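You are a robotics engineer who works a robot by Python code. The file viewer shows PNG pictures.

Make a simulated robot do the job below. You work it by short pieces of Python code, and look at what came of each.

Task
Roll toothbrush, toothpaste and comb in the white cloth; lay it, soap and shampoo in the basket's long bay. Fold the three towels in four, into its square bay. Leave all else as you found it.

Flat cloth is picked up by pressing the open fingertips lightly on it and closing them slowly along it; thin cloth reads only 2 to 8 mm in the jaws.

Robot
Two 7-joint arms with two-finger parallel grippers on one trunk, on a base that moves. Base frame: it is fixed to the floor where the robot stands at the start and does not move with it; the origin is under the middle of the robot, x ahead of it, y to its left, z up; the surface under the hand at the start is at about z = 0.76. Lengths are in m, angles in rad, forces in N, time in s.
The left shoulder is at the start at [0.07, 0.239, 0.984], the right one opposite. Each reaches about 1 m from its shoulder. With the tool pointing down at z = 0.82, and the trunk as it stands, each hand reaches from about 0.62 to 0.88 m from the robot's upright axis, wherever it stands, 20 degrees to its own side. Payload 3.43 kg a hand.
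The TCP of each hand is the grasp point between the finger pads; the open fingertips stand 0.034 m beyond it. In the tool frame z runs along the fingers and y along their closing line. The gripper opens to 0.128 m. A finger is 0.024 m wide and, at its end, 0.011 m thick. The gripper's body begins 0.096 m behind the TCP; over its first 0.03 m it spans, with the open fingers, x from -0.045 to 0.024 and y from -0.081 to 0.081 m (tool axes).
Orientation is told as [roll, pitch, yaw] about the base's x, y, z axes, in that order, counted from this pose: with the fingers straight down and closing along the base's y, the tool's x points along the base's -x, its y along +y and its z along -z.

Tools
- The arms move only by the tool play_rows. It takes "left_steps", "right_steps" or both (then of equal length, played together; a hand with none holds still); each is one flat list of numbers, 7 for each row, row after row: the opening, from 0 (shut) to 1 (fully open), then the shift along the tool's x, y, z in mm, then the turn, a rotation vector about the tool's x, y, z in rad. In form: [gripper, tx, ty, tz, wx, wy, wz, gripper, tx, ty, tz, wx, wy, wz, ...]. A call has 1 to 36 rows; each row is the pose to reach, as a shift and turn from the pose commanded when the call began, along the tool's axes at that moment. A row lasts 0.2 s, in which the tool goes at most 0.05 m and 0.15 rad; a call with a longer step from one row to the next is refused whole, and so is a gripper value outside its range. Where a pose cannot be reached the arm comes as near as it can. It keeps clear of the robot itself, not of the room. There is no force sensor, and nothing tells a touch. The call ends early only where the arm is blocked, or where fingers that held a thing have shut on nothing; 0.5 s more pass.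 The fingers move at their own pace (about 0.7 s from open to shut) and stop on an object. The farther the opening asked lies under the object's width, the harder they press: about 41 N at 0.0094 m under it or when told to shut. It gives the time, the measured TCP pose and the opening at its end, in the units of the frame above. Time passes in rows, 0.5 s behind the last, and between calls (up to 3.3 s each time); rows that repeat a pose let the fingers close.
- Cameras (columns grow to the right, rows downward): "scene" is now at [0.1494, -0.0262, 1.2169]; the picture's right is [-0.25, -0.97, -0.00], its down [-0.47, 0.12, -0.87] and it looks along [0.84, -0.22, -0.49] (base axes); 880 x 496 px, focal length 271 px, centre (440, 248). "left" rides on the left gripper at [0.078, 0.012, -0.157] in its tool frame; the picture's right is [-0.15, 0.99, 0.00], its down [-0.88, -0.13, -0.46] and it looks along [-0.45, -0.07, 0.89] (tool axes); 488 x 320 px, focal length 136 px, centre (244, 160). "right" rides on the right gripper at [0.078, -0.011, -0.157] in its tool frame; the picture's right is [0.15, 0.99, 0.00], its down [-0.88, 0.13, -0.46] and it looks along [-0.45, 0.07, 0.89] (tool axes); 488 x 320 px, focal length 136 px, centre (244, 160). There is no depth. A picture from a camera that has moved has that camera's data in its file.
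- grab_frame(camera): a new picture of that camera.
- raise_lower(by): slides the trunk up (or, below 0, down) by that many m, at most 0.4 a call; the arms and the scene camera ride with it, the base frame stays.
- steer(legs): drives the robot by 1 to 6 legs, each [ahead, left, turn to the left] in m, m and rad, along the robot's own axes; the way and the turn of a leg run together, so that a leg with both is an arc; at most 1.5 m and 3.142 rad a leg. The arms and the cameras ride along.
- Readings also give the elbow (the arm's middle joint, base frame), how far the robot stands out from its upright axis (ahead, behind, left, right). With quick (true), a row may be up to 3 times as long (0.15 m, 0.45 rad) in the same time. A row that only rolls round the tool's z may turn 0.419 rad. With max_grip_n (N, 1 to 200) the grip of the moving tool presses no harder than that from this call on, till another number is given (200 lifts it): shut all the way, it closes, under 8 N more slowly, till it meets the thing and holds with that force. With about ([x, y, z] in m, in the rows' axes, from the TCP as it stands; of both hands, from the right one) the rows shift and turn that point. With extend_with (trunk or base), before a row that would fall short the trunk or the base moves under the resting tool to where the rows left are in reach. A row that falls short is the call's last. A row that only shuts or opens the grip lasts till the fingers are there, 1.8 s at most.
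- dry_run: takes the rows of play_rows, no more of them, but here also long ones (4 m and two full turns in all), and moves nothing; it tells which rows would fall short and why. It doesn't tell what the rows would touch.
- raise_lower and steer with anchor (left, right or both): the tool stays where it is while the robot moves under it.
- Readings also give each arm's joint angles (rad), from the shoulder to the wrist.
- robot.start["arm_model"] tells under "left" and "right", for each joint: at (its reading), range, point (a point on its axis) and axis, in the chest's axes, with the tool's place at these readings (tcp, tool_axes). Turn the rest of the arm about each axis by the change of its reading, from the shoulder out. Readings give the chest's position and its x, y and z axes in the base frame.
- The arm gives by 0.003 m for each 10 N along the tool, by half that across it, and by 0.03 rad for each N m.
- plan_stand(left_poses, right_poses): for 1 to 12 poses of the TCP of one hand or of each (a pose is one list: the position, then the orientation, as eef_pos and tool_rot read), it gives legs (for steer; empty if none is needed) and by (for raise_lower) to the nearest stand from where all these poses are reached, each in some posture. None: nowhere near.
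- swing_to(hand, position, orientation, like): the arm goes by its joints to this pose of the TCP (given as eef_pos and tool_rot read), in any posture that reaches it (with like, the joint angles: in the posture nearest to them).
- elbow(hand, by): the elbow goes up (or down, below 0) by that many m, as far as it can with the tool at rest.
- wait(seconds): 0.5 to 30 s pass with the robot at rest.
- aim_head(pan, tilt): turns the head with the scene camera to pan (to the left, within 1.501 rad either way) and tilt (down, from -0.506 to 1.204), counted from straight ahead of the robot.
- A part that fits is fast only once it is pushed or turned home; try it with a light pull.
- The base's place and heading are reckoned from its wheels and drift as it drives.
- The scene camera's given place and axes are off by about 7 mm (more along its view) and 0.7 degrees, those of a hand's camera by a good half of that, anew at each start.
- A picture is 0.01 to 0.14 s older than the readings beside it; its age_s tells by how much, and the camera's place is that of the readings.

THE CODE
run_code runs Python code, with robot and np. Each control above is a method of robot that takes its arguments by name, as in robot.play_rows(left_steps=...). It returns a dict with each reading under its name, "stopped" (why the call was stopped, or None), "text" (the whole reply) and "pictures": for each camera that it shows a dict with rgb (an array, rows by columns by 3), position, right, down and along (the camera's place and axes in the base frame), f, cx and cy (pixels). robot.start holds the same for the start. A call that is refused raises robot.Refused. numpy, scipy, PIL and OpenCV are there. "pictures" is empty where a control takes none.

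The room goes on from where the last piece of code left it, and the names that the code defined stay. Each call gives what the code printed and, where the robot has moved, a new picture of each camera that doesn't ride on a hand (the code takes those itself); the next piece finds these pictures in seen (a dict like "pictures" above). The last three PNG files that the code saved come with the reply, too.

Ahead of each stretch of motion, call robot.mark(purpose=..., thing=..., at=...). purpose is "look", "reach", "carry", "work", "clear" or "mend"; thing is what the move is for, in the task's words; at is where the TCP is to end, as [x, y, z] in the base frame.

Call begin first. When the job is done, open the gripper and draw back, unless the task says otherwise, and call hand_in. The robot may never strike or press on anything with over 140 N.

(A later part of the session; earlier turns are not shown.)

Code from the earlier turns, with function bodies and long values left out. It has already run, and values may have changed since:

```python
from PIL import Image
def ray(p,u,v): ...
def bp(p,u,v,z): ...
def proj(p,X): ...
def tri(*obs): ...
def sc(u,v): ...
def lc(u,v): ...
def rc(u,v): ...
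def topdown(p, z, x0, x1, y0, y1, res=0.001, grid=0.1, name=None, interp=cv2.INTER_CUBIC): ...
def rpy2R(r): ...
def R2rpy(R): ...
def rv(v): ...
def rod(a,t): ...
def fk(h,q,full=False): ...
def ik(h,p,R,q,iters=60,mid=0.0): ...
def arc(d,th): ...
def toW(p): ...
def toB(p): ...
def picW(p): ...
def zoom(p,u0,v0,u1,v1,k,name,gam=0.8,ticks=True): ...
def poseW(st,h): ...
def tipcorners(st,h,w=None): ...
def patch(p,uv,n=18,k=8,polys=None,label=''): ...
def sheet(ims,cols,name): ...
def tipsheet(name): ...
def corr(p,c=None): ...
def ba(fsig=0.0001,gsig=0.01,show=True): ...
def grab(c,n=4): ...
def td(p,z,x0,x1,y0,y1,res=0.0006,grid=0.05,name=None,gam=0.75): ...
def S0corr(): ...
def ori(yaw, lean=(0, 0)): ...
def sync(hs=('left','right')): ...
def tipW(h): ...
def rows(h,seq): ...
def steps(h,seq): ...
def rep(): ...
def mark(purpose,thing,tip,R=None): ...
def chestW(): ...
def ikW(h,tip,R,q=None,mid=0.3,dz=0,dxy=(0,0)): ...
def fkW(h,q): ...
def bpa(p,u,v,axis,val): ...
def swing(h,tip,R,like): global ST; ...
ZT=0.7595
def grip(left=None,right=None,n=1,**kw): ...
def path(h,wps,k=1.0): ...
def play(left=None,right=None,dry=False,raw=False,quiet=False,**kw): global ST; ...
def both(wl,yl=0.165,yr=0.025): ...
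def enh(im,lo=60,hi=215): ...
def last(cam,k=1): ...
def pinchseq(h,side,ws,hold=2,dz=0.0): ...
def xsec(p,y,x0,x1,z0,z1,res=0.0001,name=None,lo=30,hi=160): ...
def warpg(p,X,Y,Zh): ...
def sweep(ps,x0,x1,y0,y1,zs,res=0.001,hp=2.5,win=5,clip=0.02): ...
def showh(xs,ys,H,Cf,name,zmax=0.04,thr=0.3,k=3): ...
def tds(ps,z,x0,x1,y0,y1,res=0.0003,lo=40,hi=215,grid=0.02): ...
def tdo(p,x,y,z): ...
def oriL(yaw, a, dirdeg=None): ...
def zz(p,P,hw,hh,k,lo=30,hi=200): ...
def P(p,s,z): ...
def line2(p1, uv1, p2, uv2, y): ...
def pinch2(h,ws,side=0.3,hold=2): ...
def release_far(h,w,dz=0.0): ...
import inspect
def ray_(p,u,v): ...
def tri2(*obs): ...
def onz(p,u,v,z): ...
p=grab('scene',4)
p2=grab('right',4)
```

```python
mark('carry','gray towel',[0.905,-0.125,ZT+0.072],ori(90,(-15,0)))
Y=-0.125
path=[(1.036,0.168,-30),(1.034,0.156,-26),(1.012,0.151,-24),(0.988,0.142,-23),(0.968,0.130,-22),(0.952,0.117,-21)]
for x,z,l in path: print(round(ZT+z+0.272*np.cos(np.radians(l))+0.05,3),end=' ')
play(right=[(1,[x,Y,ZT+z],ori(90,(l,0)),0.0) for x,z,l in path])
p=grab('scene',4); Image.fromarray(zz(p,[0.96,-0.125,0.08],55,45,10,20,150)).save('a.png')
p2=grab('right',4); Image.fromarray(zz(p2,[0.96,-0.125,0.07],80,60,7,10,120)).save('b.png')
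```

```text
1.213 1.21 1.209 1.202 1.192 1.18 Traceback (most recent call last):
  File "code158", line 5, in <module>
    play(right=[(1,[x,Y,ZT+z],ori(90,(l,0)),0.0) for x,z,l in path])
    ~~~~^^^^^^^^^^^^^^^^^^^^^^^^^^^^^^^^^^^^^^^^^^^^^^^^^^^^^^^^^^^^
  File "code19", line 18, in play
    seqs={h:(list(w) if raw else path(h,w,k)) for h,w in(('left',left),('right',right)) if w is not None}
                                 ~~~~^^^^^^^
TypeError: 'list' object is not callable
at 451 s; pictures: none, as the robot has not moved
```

```python
import gc,types,linecache,dis
wp=path
c=[o for o in gc.get_objects() if isinstance(o,types.FunctionType) and o.__name__=='path' and o.__code__.co_filename.startswith('code')]
print(c)
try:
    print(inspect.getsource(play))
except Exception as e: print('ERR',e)
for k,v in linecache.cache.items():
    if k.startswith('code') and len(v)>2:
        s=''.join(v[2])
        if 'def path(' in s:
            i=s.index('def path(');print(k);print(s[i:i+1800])
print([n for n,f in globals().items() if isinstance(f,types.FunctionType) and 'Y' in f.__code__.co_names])
```

```text
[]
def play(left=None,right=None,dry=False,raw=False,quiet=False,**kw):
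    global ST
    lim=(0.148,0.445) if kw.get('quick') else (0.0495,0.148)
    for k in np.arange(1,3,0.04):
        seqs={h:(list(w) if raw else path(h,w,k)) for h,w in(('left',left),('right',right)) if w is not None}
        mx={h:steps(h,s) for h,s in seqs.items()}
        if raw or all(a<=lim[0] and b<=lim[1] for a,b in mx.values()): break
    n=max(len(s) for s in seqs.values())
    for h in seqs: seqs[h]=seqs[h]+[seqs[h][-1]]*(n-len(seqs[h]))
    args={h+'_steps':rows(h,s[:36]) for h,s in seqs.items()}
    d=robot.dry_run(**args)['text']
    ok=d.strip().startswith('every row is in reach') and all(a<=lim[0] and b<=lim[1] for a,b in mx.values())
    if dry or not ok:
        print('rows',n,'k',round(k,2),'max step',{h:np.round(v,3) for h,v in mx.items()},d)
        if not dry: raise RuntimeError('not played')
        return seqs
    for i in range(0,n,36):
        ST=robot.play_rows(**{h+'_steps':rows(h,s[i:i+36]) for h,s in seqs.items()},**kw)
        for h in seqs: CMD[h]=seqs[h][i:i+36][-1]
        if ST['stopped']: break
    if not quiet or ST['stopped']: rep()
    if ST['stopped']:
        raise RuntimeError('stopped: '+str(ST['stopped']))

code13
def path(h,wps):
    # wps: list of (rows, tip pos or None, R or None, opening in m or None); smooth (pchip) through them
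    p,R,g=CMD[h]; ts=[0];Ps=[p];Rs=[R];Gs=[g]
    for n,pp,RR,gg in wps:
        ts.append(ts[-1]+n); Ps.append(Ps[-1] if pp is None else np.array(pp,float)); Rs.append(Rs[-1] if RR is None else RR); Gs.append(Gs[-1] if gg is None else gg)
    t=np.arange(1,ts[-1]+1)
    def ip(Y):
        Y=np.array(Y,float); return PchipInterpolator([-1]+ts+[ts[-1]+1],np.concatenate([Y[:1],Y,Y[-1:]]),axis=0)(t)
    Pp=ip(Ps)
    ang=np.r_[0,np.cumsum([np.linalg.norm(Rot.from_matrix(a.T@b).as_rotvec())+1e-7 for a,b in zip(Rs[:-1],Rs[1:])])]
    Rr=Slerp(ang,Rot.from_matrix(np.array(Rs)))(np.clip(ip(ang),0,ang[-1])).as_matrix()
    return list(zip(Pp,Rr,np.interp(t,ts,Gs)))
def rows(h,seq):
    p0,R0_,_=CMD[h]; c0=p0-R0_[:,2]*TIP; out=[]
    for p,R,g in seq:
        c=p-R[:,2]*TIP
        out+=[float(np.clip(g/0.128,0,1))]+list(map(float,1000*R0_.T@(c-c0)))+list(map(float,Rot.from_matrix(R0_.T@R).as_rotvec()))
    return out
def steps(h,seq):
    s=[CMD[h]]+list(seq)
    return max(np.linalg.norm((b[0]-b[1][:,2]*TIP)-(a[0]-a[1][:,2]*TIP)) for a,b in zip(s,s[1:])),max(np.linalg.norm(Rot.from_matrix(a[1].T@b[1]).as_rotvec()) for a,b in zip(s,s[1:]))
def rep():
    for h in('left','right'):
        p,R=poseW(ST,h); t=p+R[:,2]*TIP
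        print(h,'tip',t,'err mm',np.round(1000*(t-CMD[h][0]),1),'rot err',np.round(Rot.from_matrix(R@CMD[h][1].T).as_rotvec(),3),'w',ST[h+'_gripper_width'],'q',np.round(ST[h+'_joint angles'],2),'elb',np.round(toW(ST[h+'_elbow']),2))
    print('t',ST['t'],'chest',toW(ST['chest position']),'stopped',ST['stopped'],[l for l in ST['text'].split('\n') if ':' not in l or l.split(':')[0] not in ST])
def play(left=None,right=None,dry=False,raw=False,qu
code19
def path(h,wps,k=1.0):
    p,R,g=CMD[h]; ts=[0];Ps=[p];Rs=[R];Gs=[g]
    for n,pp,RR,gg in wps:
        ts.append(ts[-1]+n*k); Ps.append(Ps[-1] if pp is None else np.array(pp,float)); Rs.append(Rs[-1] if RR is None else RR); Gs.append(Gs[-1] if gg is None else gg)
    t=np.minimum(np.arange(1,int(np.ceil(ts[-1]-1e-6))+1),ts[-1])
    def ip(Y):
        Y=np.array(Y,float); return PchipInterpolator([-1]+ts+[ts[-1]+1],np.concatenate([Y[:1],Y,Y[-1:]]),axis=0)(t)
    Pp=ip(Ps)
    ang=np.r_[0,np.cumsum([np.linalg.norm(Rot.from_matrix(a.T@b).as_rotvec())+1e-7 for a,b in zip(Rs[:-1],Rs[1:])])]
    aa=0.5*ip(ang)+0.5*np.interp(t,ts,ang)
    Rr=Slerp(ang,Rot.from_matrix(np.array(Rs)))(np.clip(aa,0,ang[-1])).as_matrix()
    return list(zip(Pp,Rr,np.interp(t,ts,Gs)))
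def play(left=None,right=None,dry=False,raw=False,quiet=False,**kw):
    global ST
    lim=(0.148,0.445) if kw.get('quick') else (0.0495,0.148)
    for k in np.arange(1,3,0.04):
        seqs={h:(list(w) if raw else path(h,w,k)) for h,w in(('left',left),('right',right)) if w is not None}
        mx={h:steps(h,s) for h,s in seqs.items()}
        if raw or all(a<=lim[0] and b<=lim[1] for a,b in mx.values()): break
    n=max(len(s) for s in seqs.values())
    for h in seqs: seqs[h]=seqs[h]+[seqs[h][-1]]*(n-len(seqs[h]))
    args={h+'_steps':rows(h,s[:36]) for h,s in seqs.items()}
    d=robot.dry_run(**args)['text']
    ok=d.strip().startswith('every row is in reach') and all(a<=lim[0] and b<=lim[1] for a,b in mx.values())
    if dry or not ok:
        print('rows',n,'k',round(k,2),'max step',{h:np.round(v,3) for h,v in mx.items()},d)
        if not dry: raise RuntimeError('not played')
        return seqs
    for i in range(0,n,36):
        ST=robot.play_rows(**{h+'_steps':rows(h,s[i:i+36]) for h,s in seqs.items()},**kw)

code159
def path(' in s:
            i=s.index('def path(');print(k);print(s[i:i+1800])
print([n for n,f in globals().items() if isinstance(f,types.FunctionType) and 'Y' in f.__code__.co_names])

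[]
at 451 s; pictures: none, as the robot has not moved
```

```python
s=''.join(linecache.cache['code19'][2]); exec(s[s.index('def path('):s.index('def play(')],globals())
mark('carry','gray towel',[0.905,-0.125,ZT+0.072],ori(90,(-15,0)))
play(right=[(1,[x,-0.125,ZT+z],ori(90,(l,0)),0.0) for x,z,l in wp])
p=grab('scene',4); Image.fromarray(zz(p,[0.96,-0.125,0.08],55,45,10,20,150)).save('a.png')
p2=grab('right',4); Image.fromarray(zz(p2,[0.96,-0.125,0.07],80,60,7,10,120)).save('b.png')
```

```text
left tip [0.6004 0.3603 0.8691] err mm [ 0.4  0.3 -0.4] rot err [-0.005  0.005  0.002] w 0.04 q [ 1.59  1.16 -1.6   2.13  1.65 -1.61 -0.59] elb [0.4  0.62 1.14]
right tip [ 0.9528 -0.1239  0.8762] err mm [ 0.8  1.1 -0.3] rot err [ 0.     0.004 -0.002] w 0.0081 q [ 1.5   0.37 -1.46  1.25  1.2  -1.4  -0.68] elb [ 0.61 -0.36  1.12]
t 452.9 chest [0.1369 0.003  1.1404] stopped None []
at 453 s; pictures: scene, a.png, b.png
```

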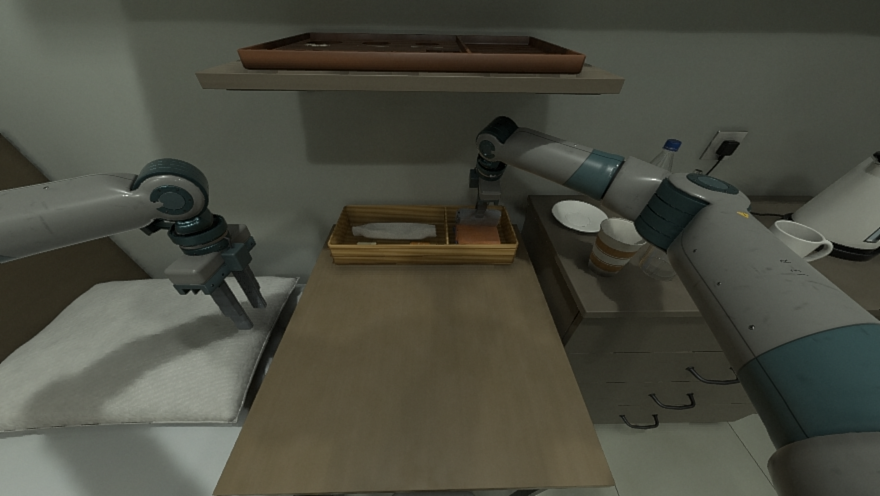

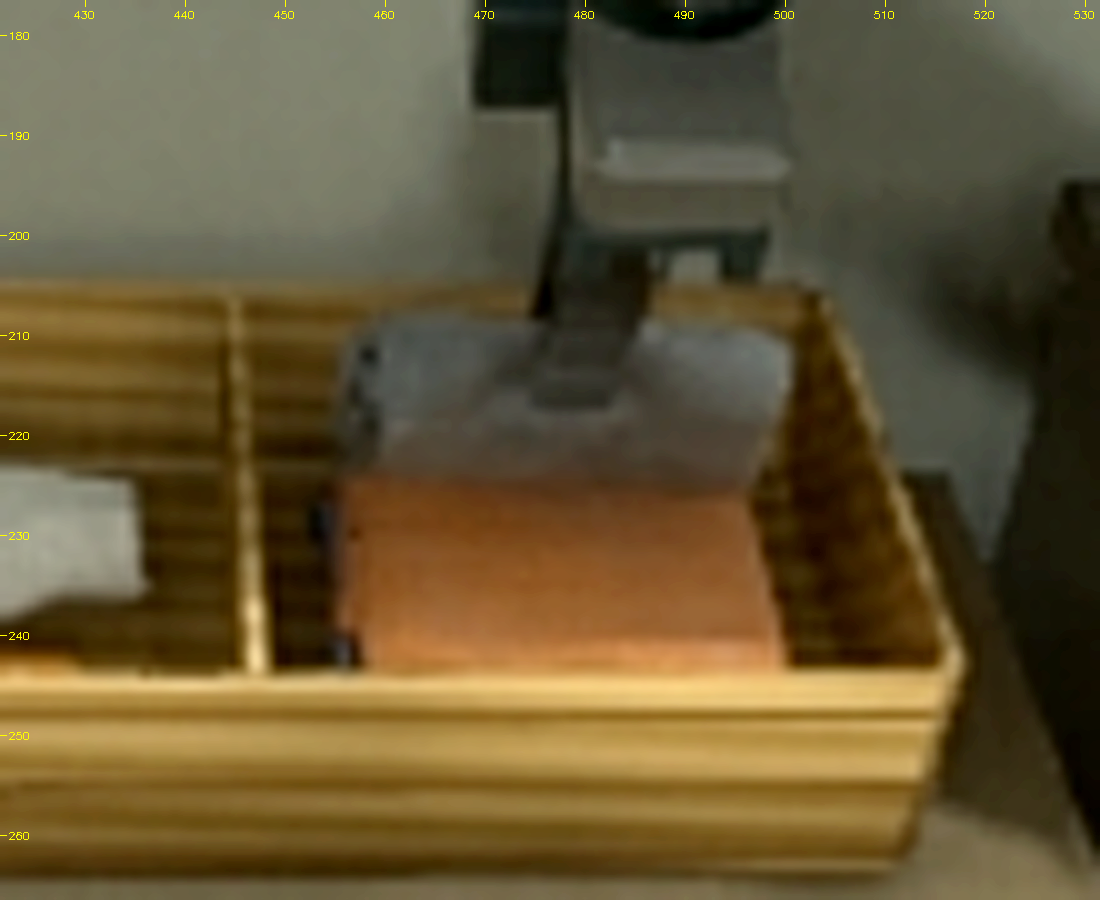

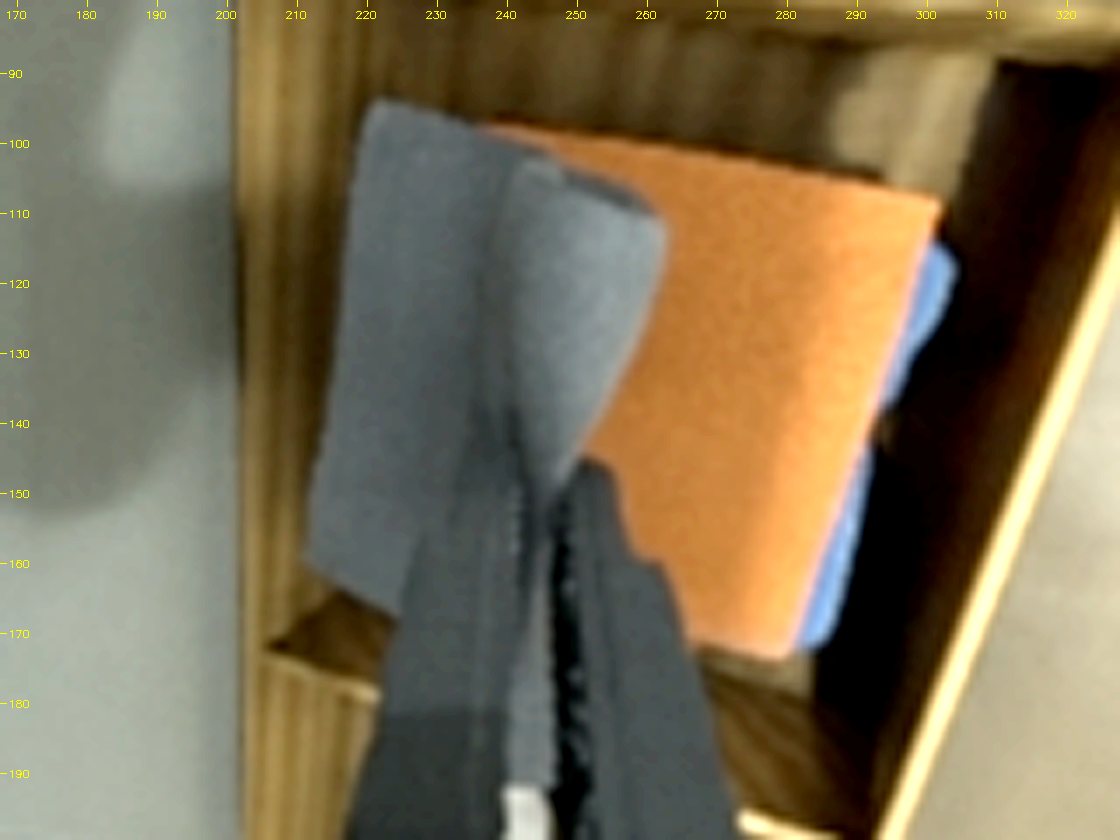

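```python
for z in (0.05,0.06,0.07,0.08):
    print(z,[onz(p2,u,v,z) for u,v in [(221,94),(216,125),(211.5,160)]])
```

```text
0.05 [array([ 1.0332, -0.1918,  0.05  ]), array([ 1.0405, -0.1328,  0.05  ]), array([ 1.0479, -0.0488,  0.05  ])]
0.06 [array([ 1.0276, -0.1923,  0.06  ]), array([ 1.0346, -0.1357,  0.06  ]), array([ 1.0417, -0.0551,  0.06  ])]
0.07 [array([ 1.0221, -0.1927,  0.07  ]), array([ 1.0288, -0.1385,  0.07  ]), array([ 1.0356, -0.0613,  0.07  ])]
0.08 [array([ 1.0165, -0.1932,  0.08  ]), array([ 1.0229, -0.1413,  0.08  ]), array([ 1.0294, -0.0676,  0.08  ])]
at 453 s; pictures: none, as the robot has not moved
```

```python
mark('carry','gray towel',[0.917,-0.125,ZT+0.069],ori(90,(-17,0)))
play(right=[(1,[0.937,-0.125,ZT+0.101],ori(90,(-20,0)),0.0),(1,[0.925,-0.125,ZT+0.084],ori(90,(-18,0)),0.0),(1,[0.917,-0.125,ZT+0.069],ori(90,(-17,0)),0.0)])
p=grab('scene',4); Image.fromarray(zz(p,[0.96,-0.125,0.08],55,45,10,20,150)).save('a.png')
p2=grab('right',4); Image.fromarray(zz(p2,[0.96,-0.125,0.07],80,60,7,10,120)).save('b.png')
```

```text
left tip [0.6003 0.36   0.8693] err mm [ 0.3 -0.  -0.2] rot err [-0.005  0.005  0.002] w 0.04 q [ 1.59  1.16 -1.6   2.13  1.65 -1.61 -0.59] elb [0.4  0.62 1.14]
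right tip [ 0.9178 -0.1242  0.8285] err mm [ 0.8  0.8 -0. ] rot err [-0.002 -0.001 -0.002] w 0.0081 q [ 1.44  0.4  -1.47  1.33  1.19 -1.41 -0.62] elb [ 0.61 -0.37  1.09]
t 454.2 chest [0.1368 0.0027 1.1404] stopped None []
at 455 s; pictures: scene, a.png, b.png
```

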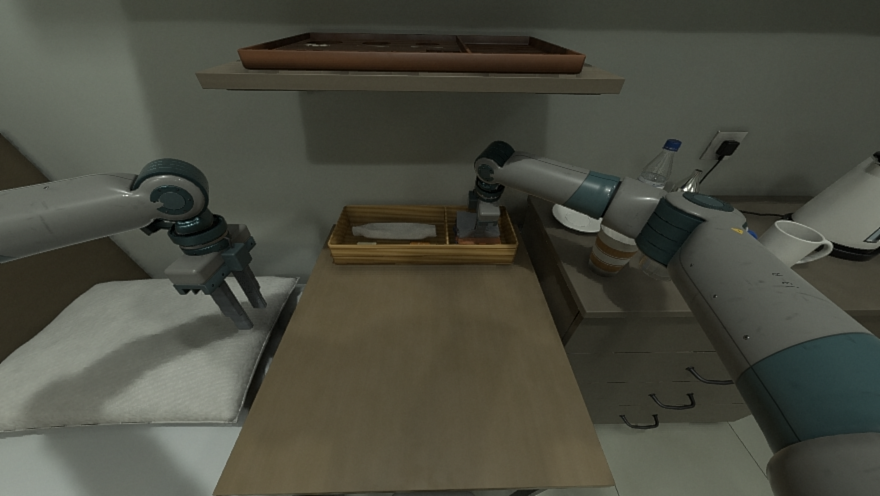

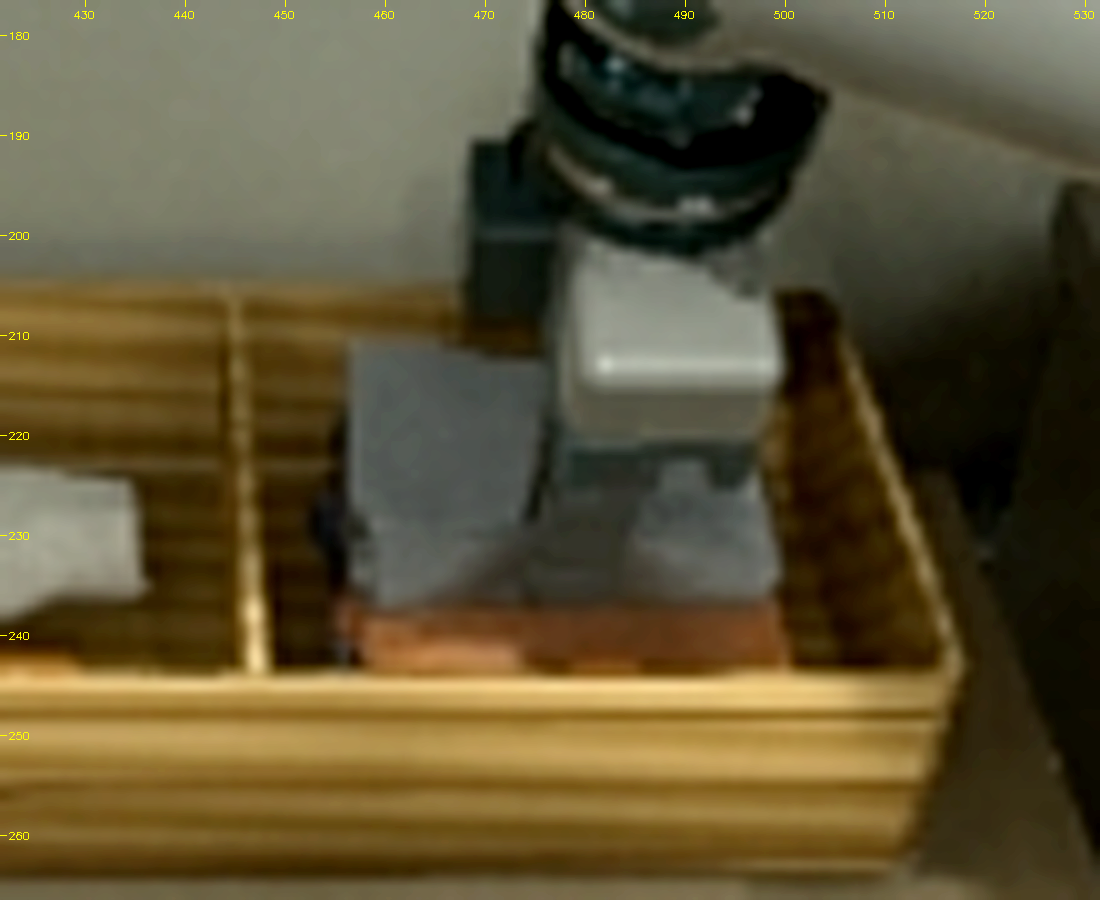

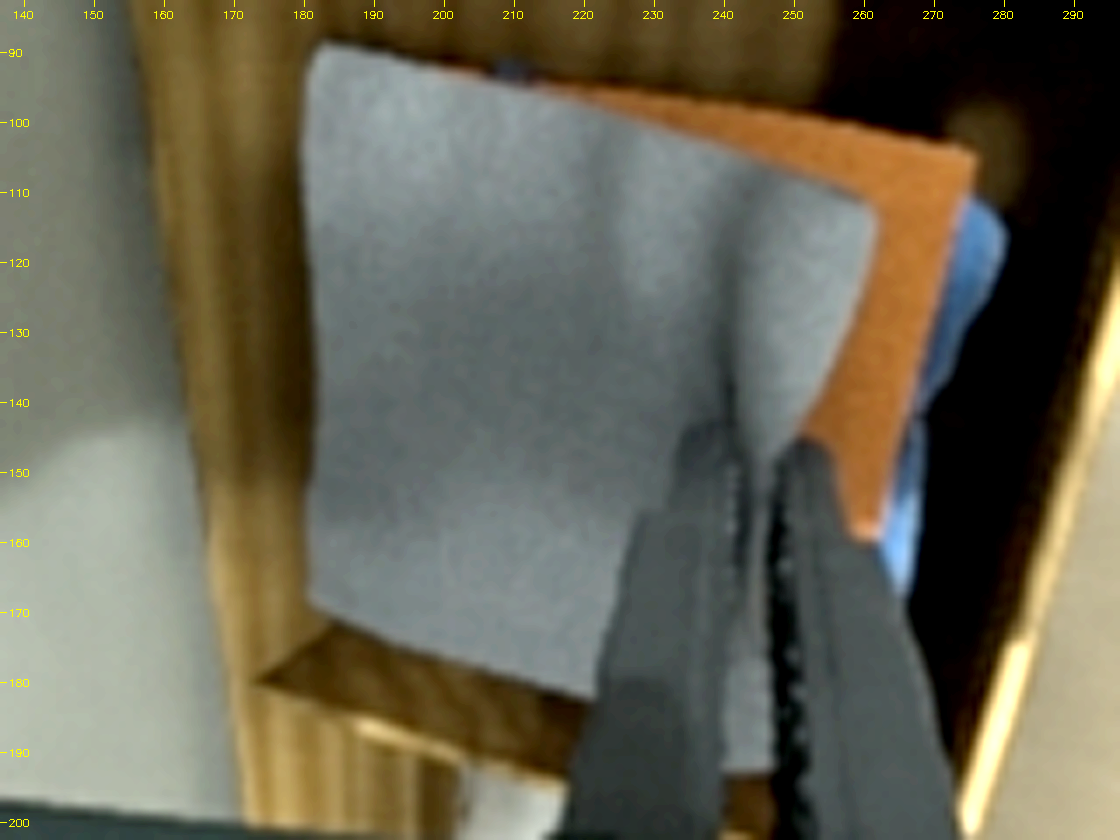

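```python
mark('clear','gray towel',[0.905,-0.125,ZT+0.14])
Rr_=ori(90,(-17,0))
play(right=[(1,[0.919,-0.125,ZT+0.069],Rr_,0.02),(2,[0.921,-0.125,ZT+0.072],Rr_,0.042),(3,[0.903,-0.125,ZT+0.14],ori(90,(-22,0)),0.045)])
p=grab('scene',4); Image.fromarray(zz(p,[0.96,-0.125,0.08],55,45,10,20,150)).save('a.png')
p2=grab('right',4); Image.fromarray(zz(p2,[0.96,-0.125,0.07],80,60,7,10,120)).save('b.png')
```

```text
left tip [0.6005 0.3601 0.8691] err mm [ 0.5  0.1 -0.4] rot err [-0.005  0.005  0.002] w 0.04 q [ 1.59  1.16 -1.6   2.13  1.65 -1.61 -0.6 ] elb [0.4  0.62 1.14]
right tip [ 0.9035 -0.1247  0.8994] err mm [ 0.5  0.3 -0.1] rot err [ 0.004 -0.     0.   ] w 0.0452 q [ 1.52  0.46 -1.45  1.51  1.18 -1.46 -0.53] elb [ 0.6  -0.4   1.12]
t 457.1 chest [0.1368 0.0027 1.1408] stopped None []
at 457 s; pictures: scene, a.png, b.png
```

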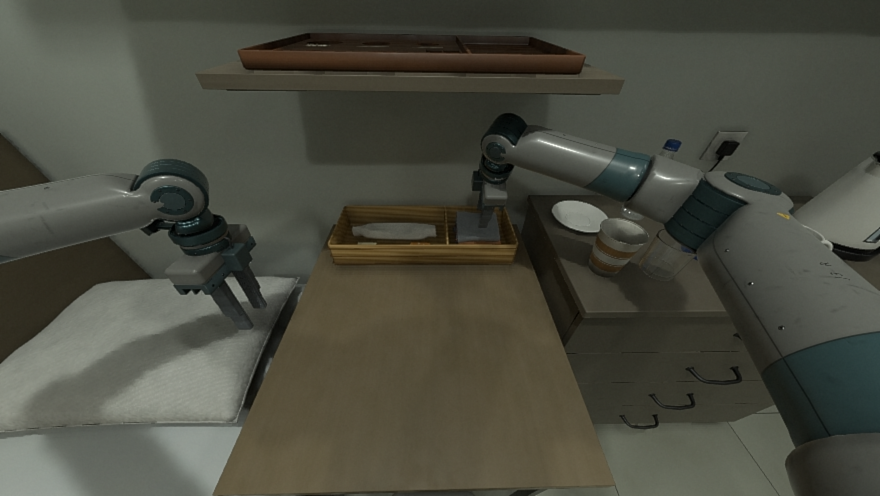

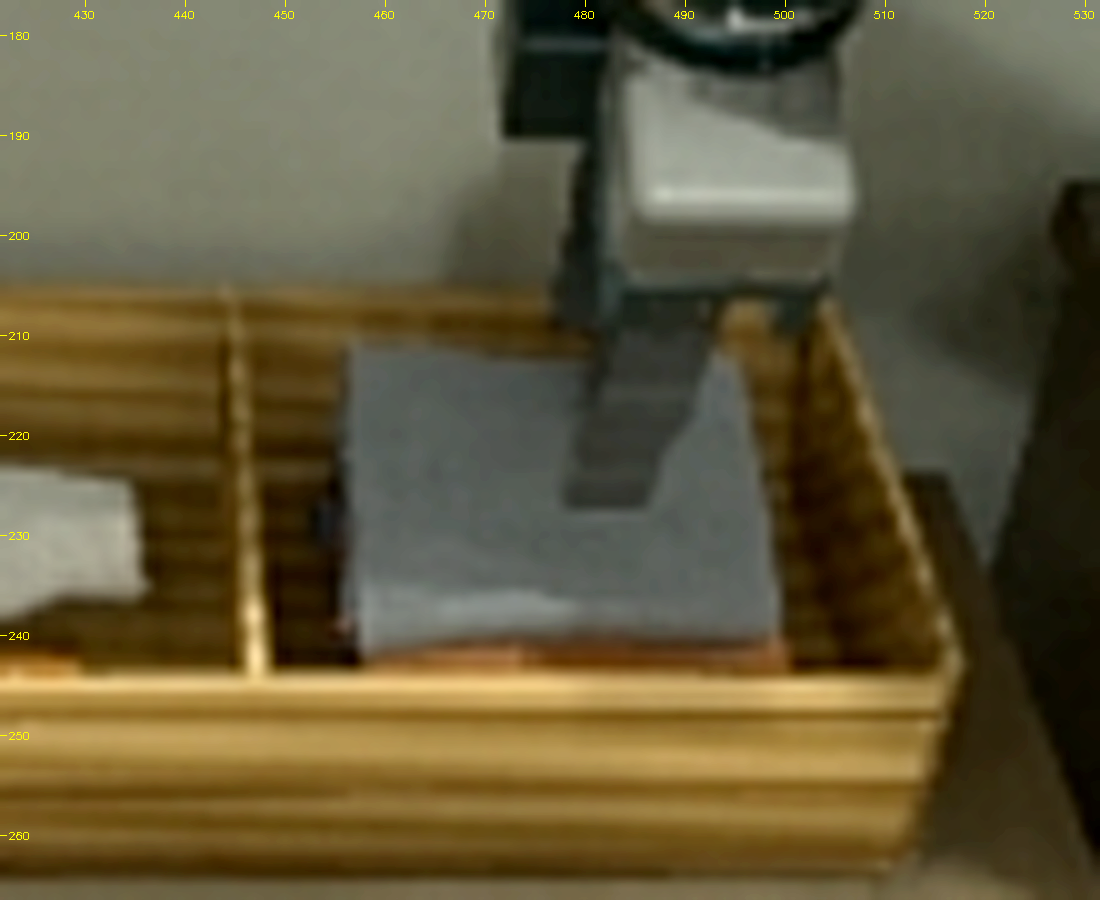

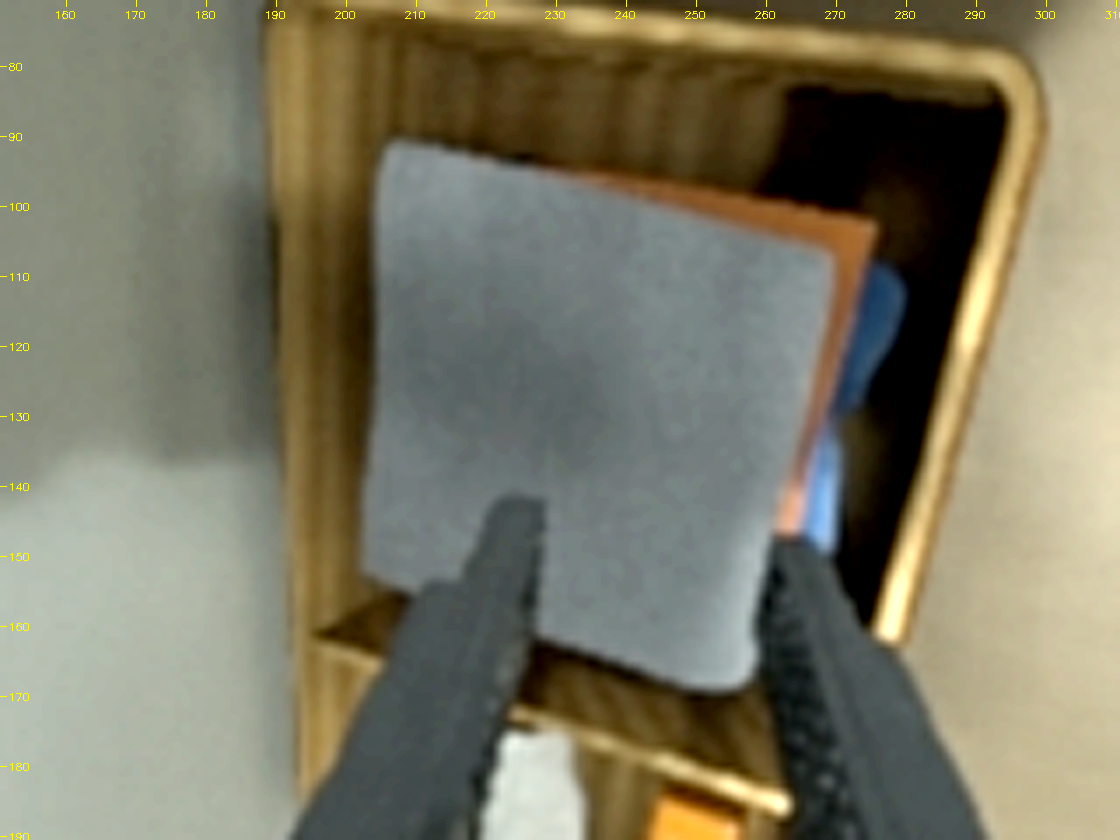

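```python
for nm,a,b in [('BR',(494.5,212.5),(206,91)),('BL',(456.5,211),(202.5,152)),('FR',(499.5,238),(269.5,107)),('FL',(458,239),(257,168))]:
    print(nm,tri2((p,*a),(p2,*b)))
Image.fromarray(p2['rgb']).resize((1464,960),Image.BICUBIC).save('a.png')
p3=grab('left',4); Image.fromarray(zz(p3,[0.95,0.15,0.03],70,60,8,10,150)).save('b.png')
Image.fromarray(zz(p,[0.95,0.05,0.04],110,45,6,20,170)).save('c.png')
```

```text
BR (array([ 1.0209, -0.1899,  0.074 ]), array([0.0021, 0.0021]))
BL (array([ 1.0224, -0.0638,  0.079 ]), array([0.0004, 0.0004]))
FR (array([ 0.8922, -0.1838,  0.0752]), array([0.0009, 0.0009]))
FL (array([ 0.8914, -0.0626,  0.0708]), array([0.0001, 0.0001]))
at 457 s; pictures: a.png, b.png, c.png
```

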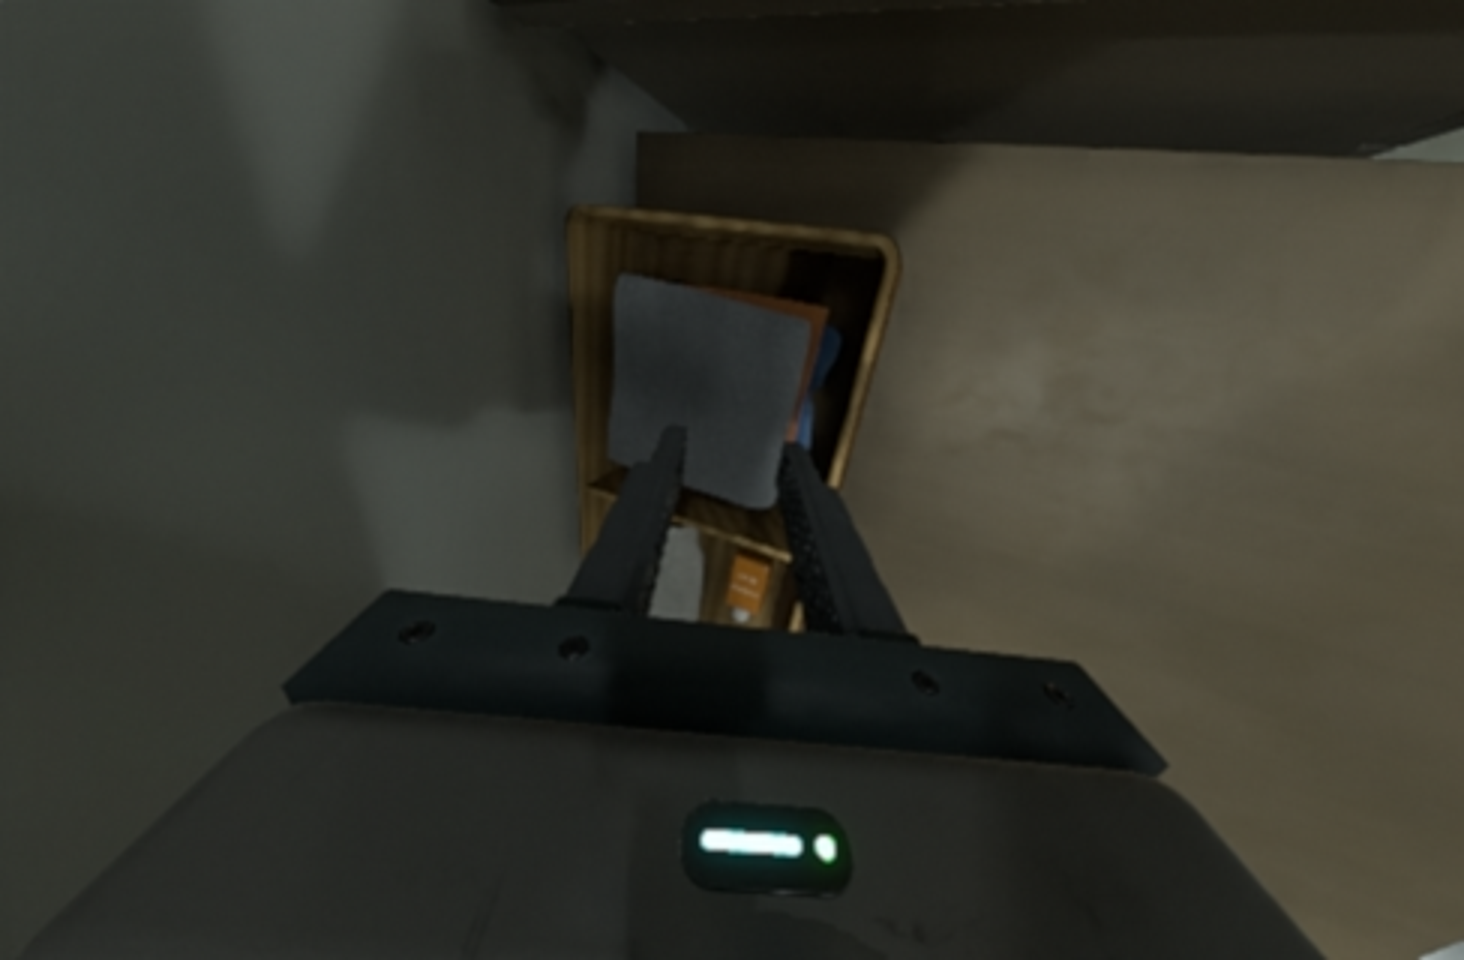

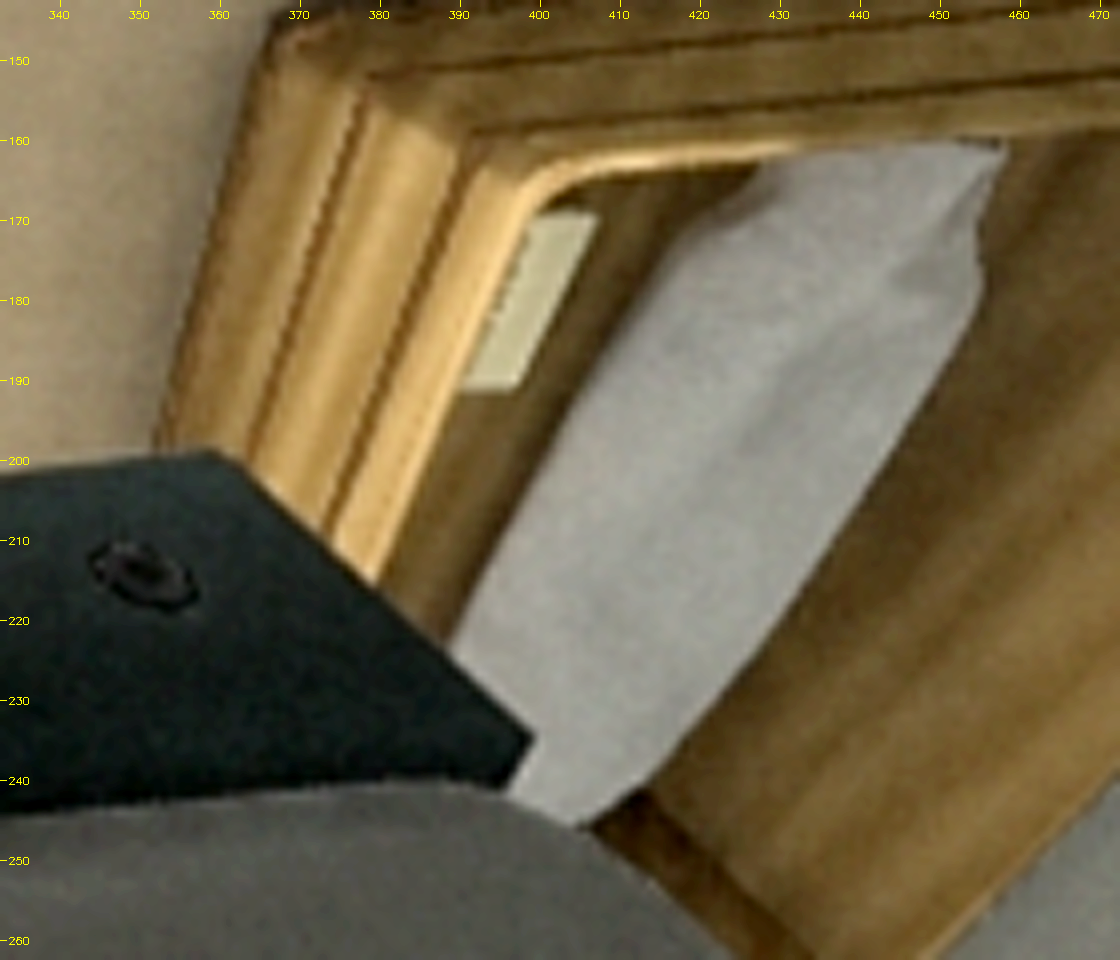

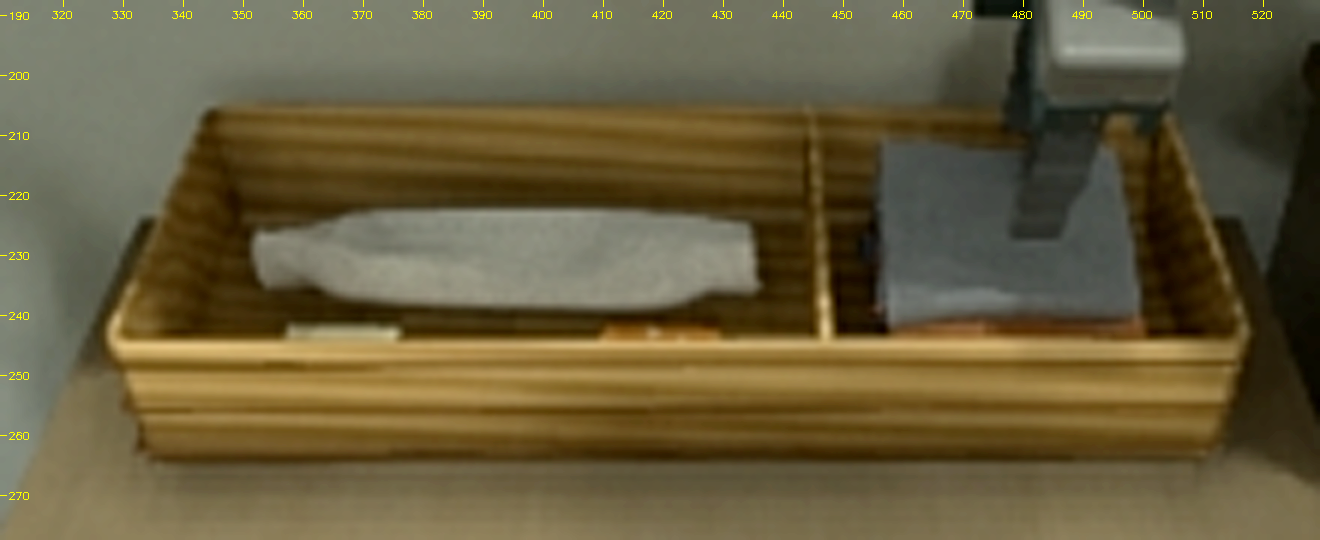

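```python
mark('clear','basket',[0.66,-0.13,ZT+0.15])
play(right=[(8,[0.66,-0.13,ZT+0.15],ori(90,(-15,0)),0.10)],left=[(8,None,None,0.10)])
p=grab('scene',4); Image.fromarray(p['rgb']).save('a.png')
print([k for k in robot.start['pictures']])
Image.fromarray(robot.start['pictures']['scene']['rgb']).save('b.png')
Image.fromarray(zz(p,[0.95,0.05,0.04],110,45,6,20,170)).save('c.png')
```

```text
left tip [0.6001 0.3603 0.8697] err mm [0.1 0.3 0.2] rot err [-0.002  0.002  0.004] w 0.1001 q [ 1.6   1.16 -1.6   2.13  1.65 -1.61 -0.59] elb [0.4  0.62 1.14]
right tip [ 0.6605 -0.1299  0.9091] err mm [ 0.5  0.1 -0.4] rot err [ 0.002 -0.005  0.   ] w 0.1001 q [ 1.52  0.63 -1.41  2.24  1.35 -1.7   0.  ] elb [ 0.57 -0.47  1.13]
t 459.2 chest [0.1361 0.0025 1.1388] stopped None []
['scene', 'right', 'left']
at 459 s; pictures: scene, a.png, b.png, c.png
```

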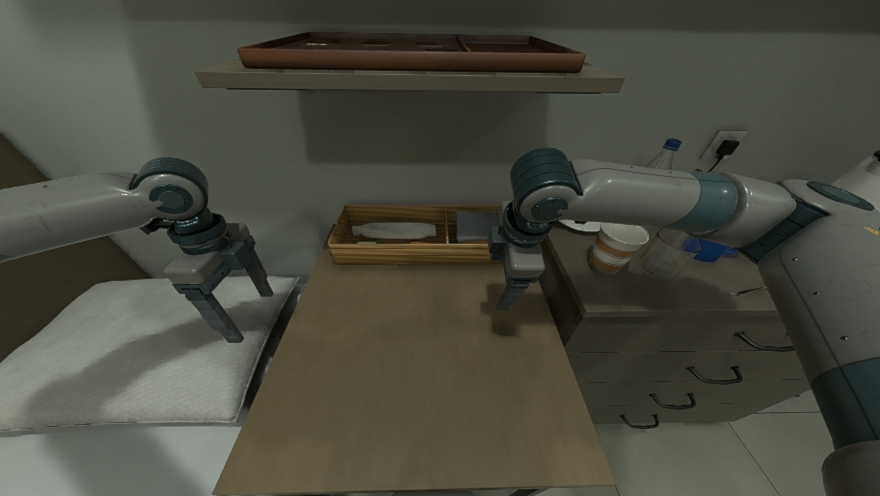

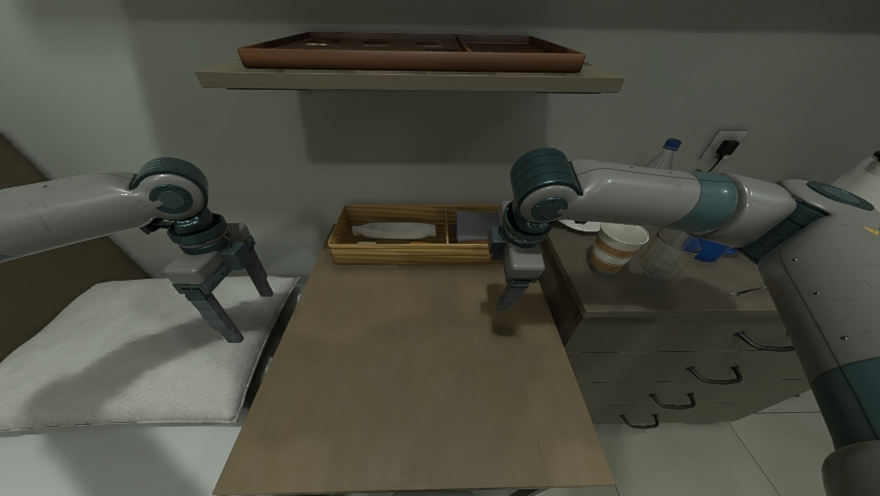

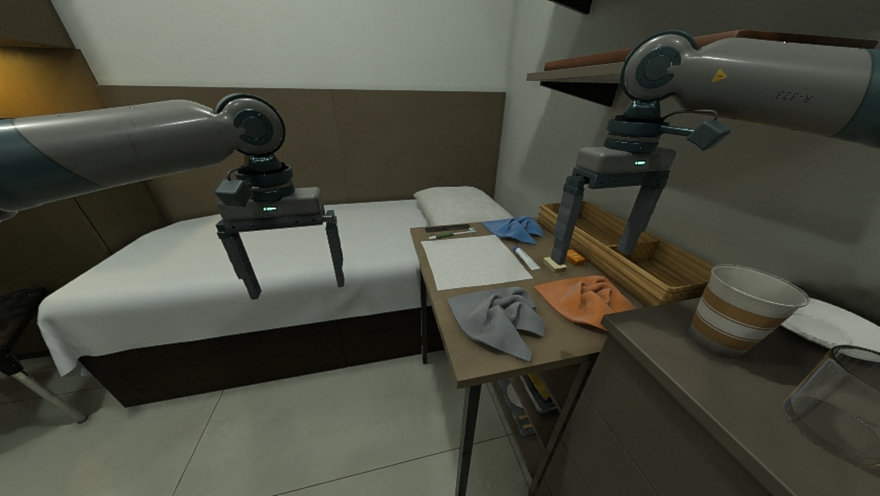

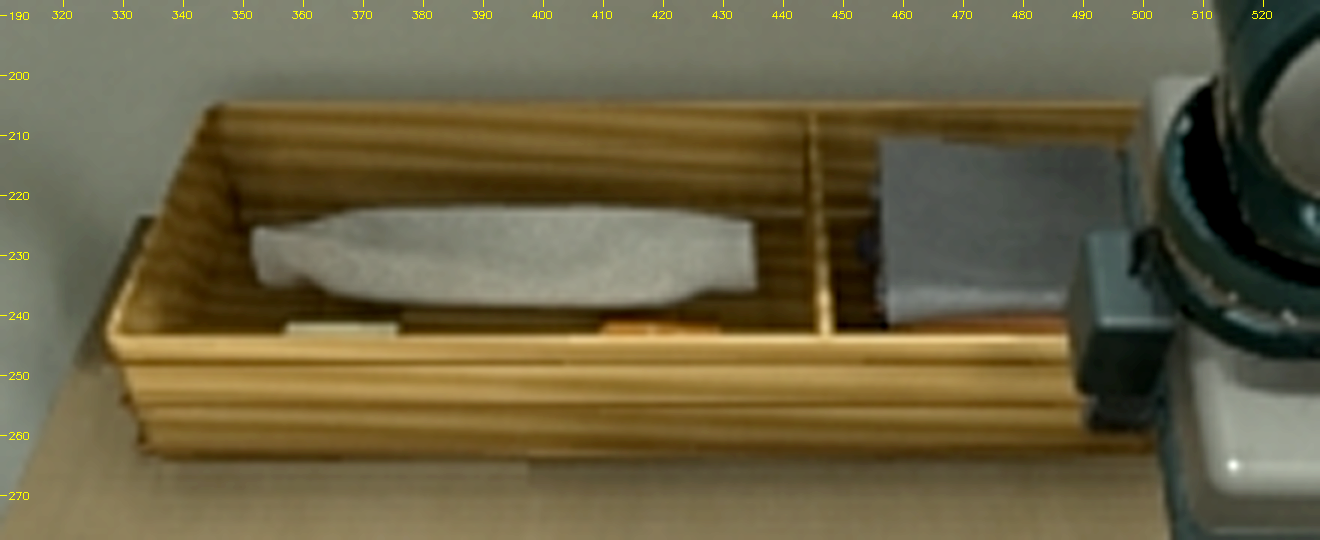

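Request:
hand_in()

```text
Handed in.
```

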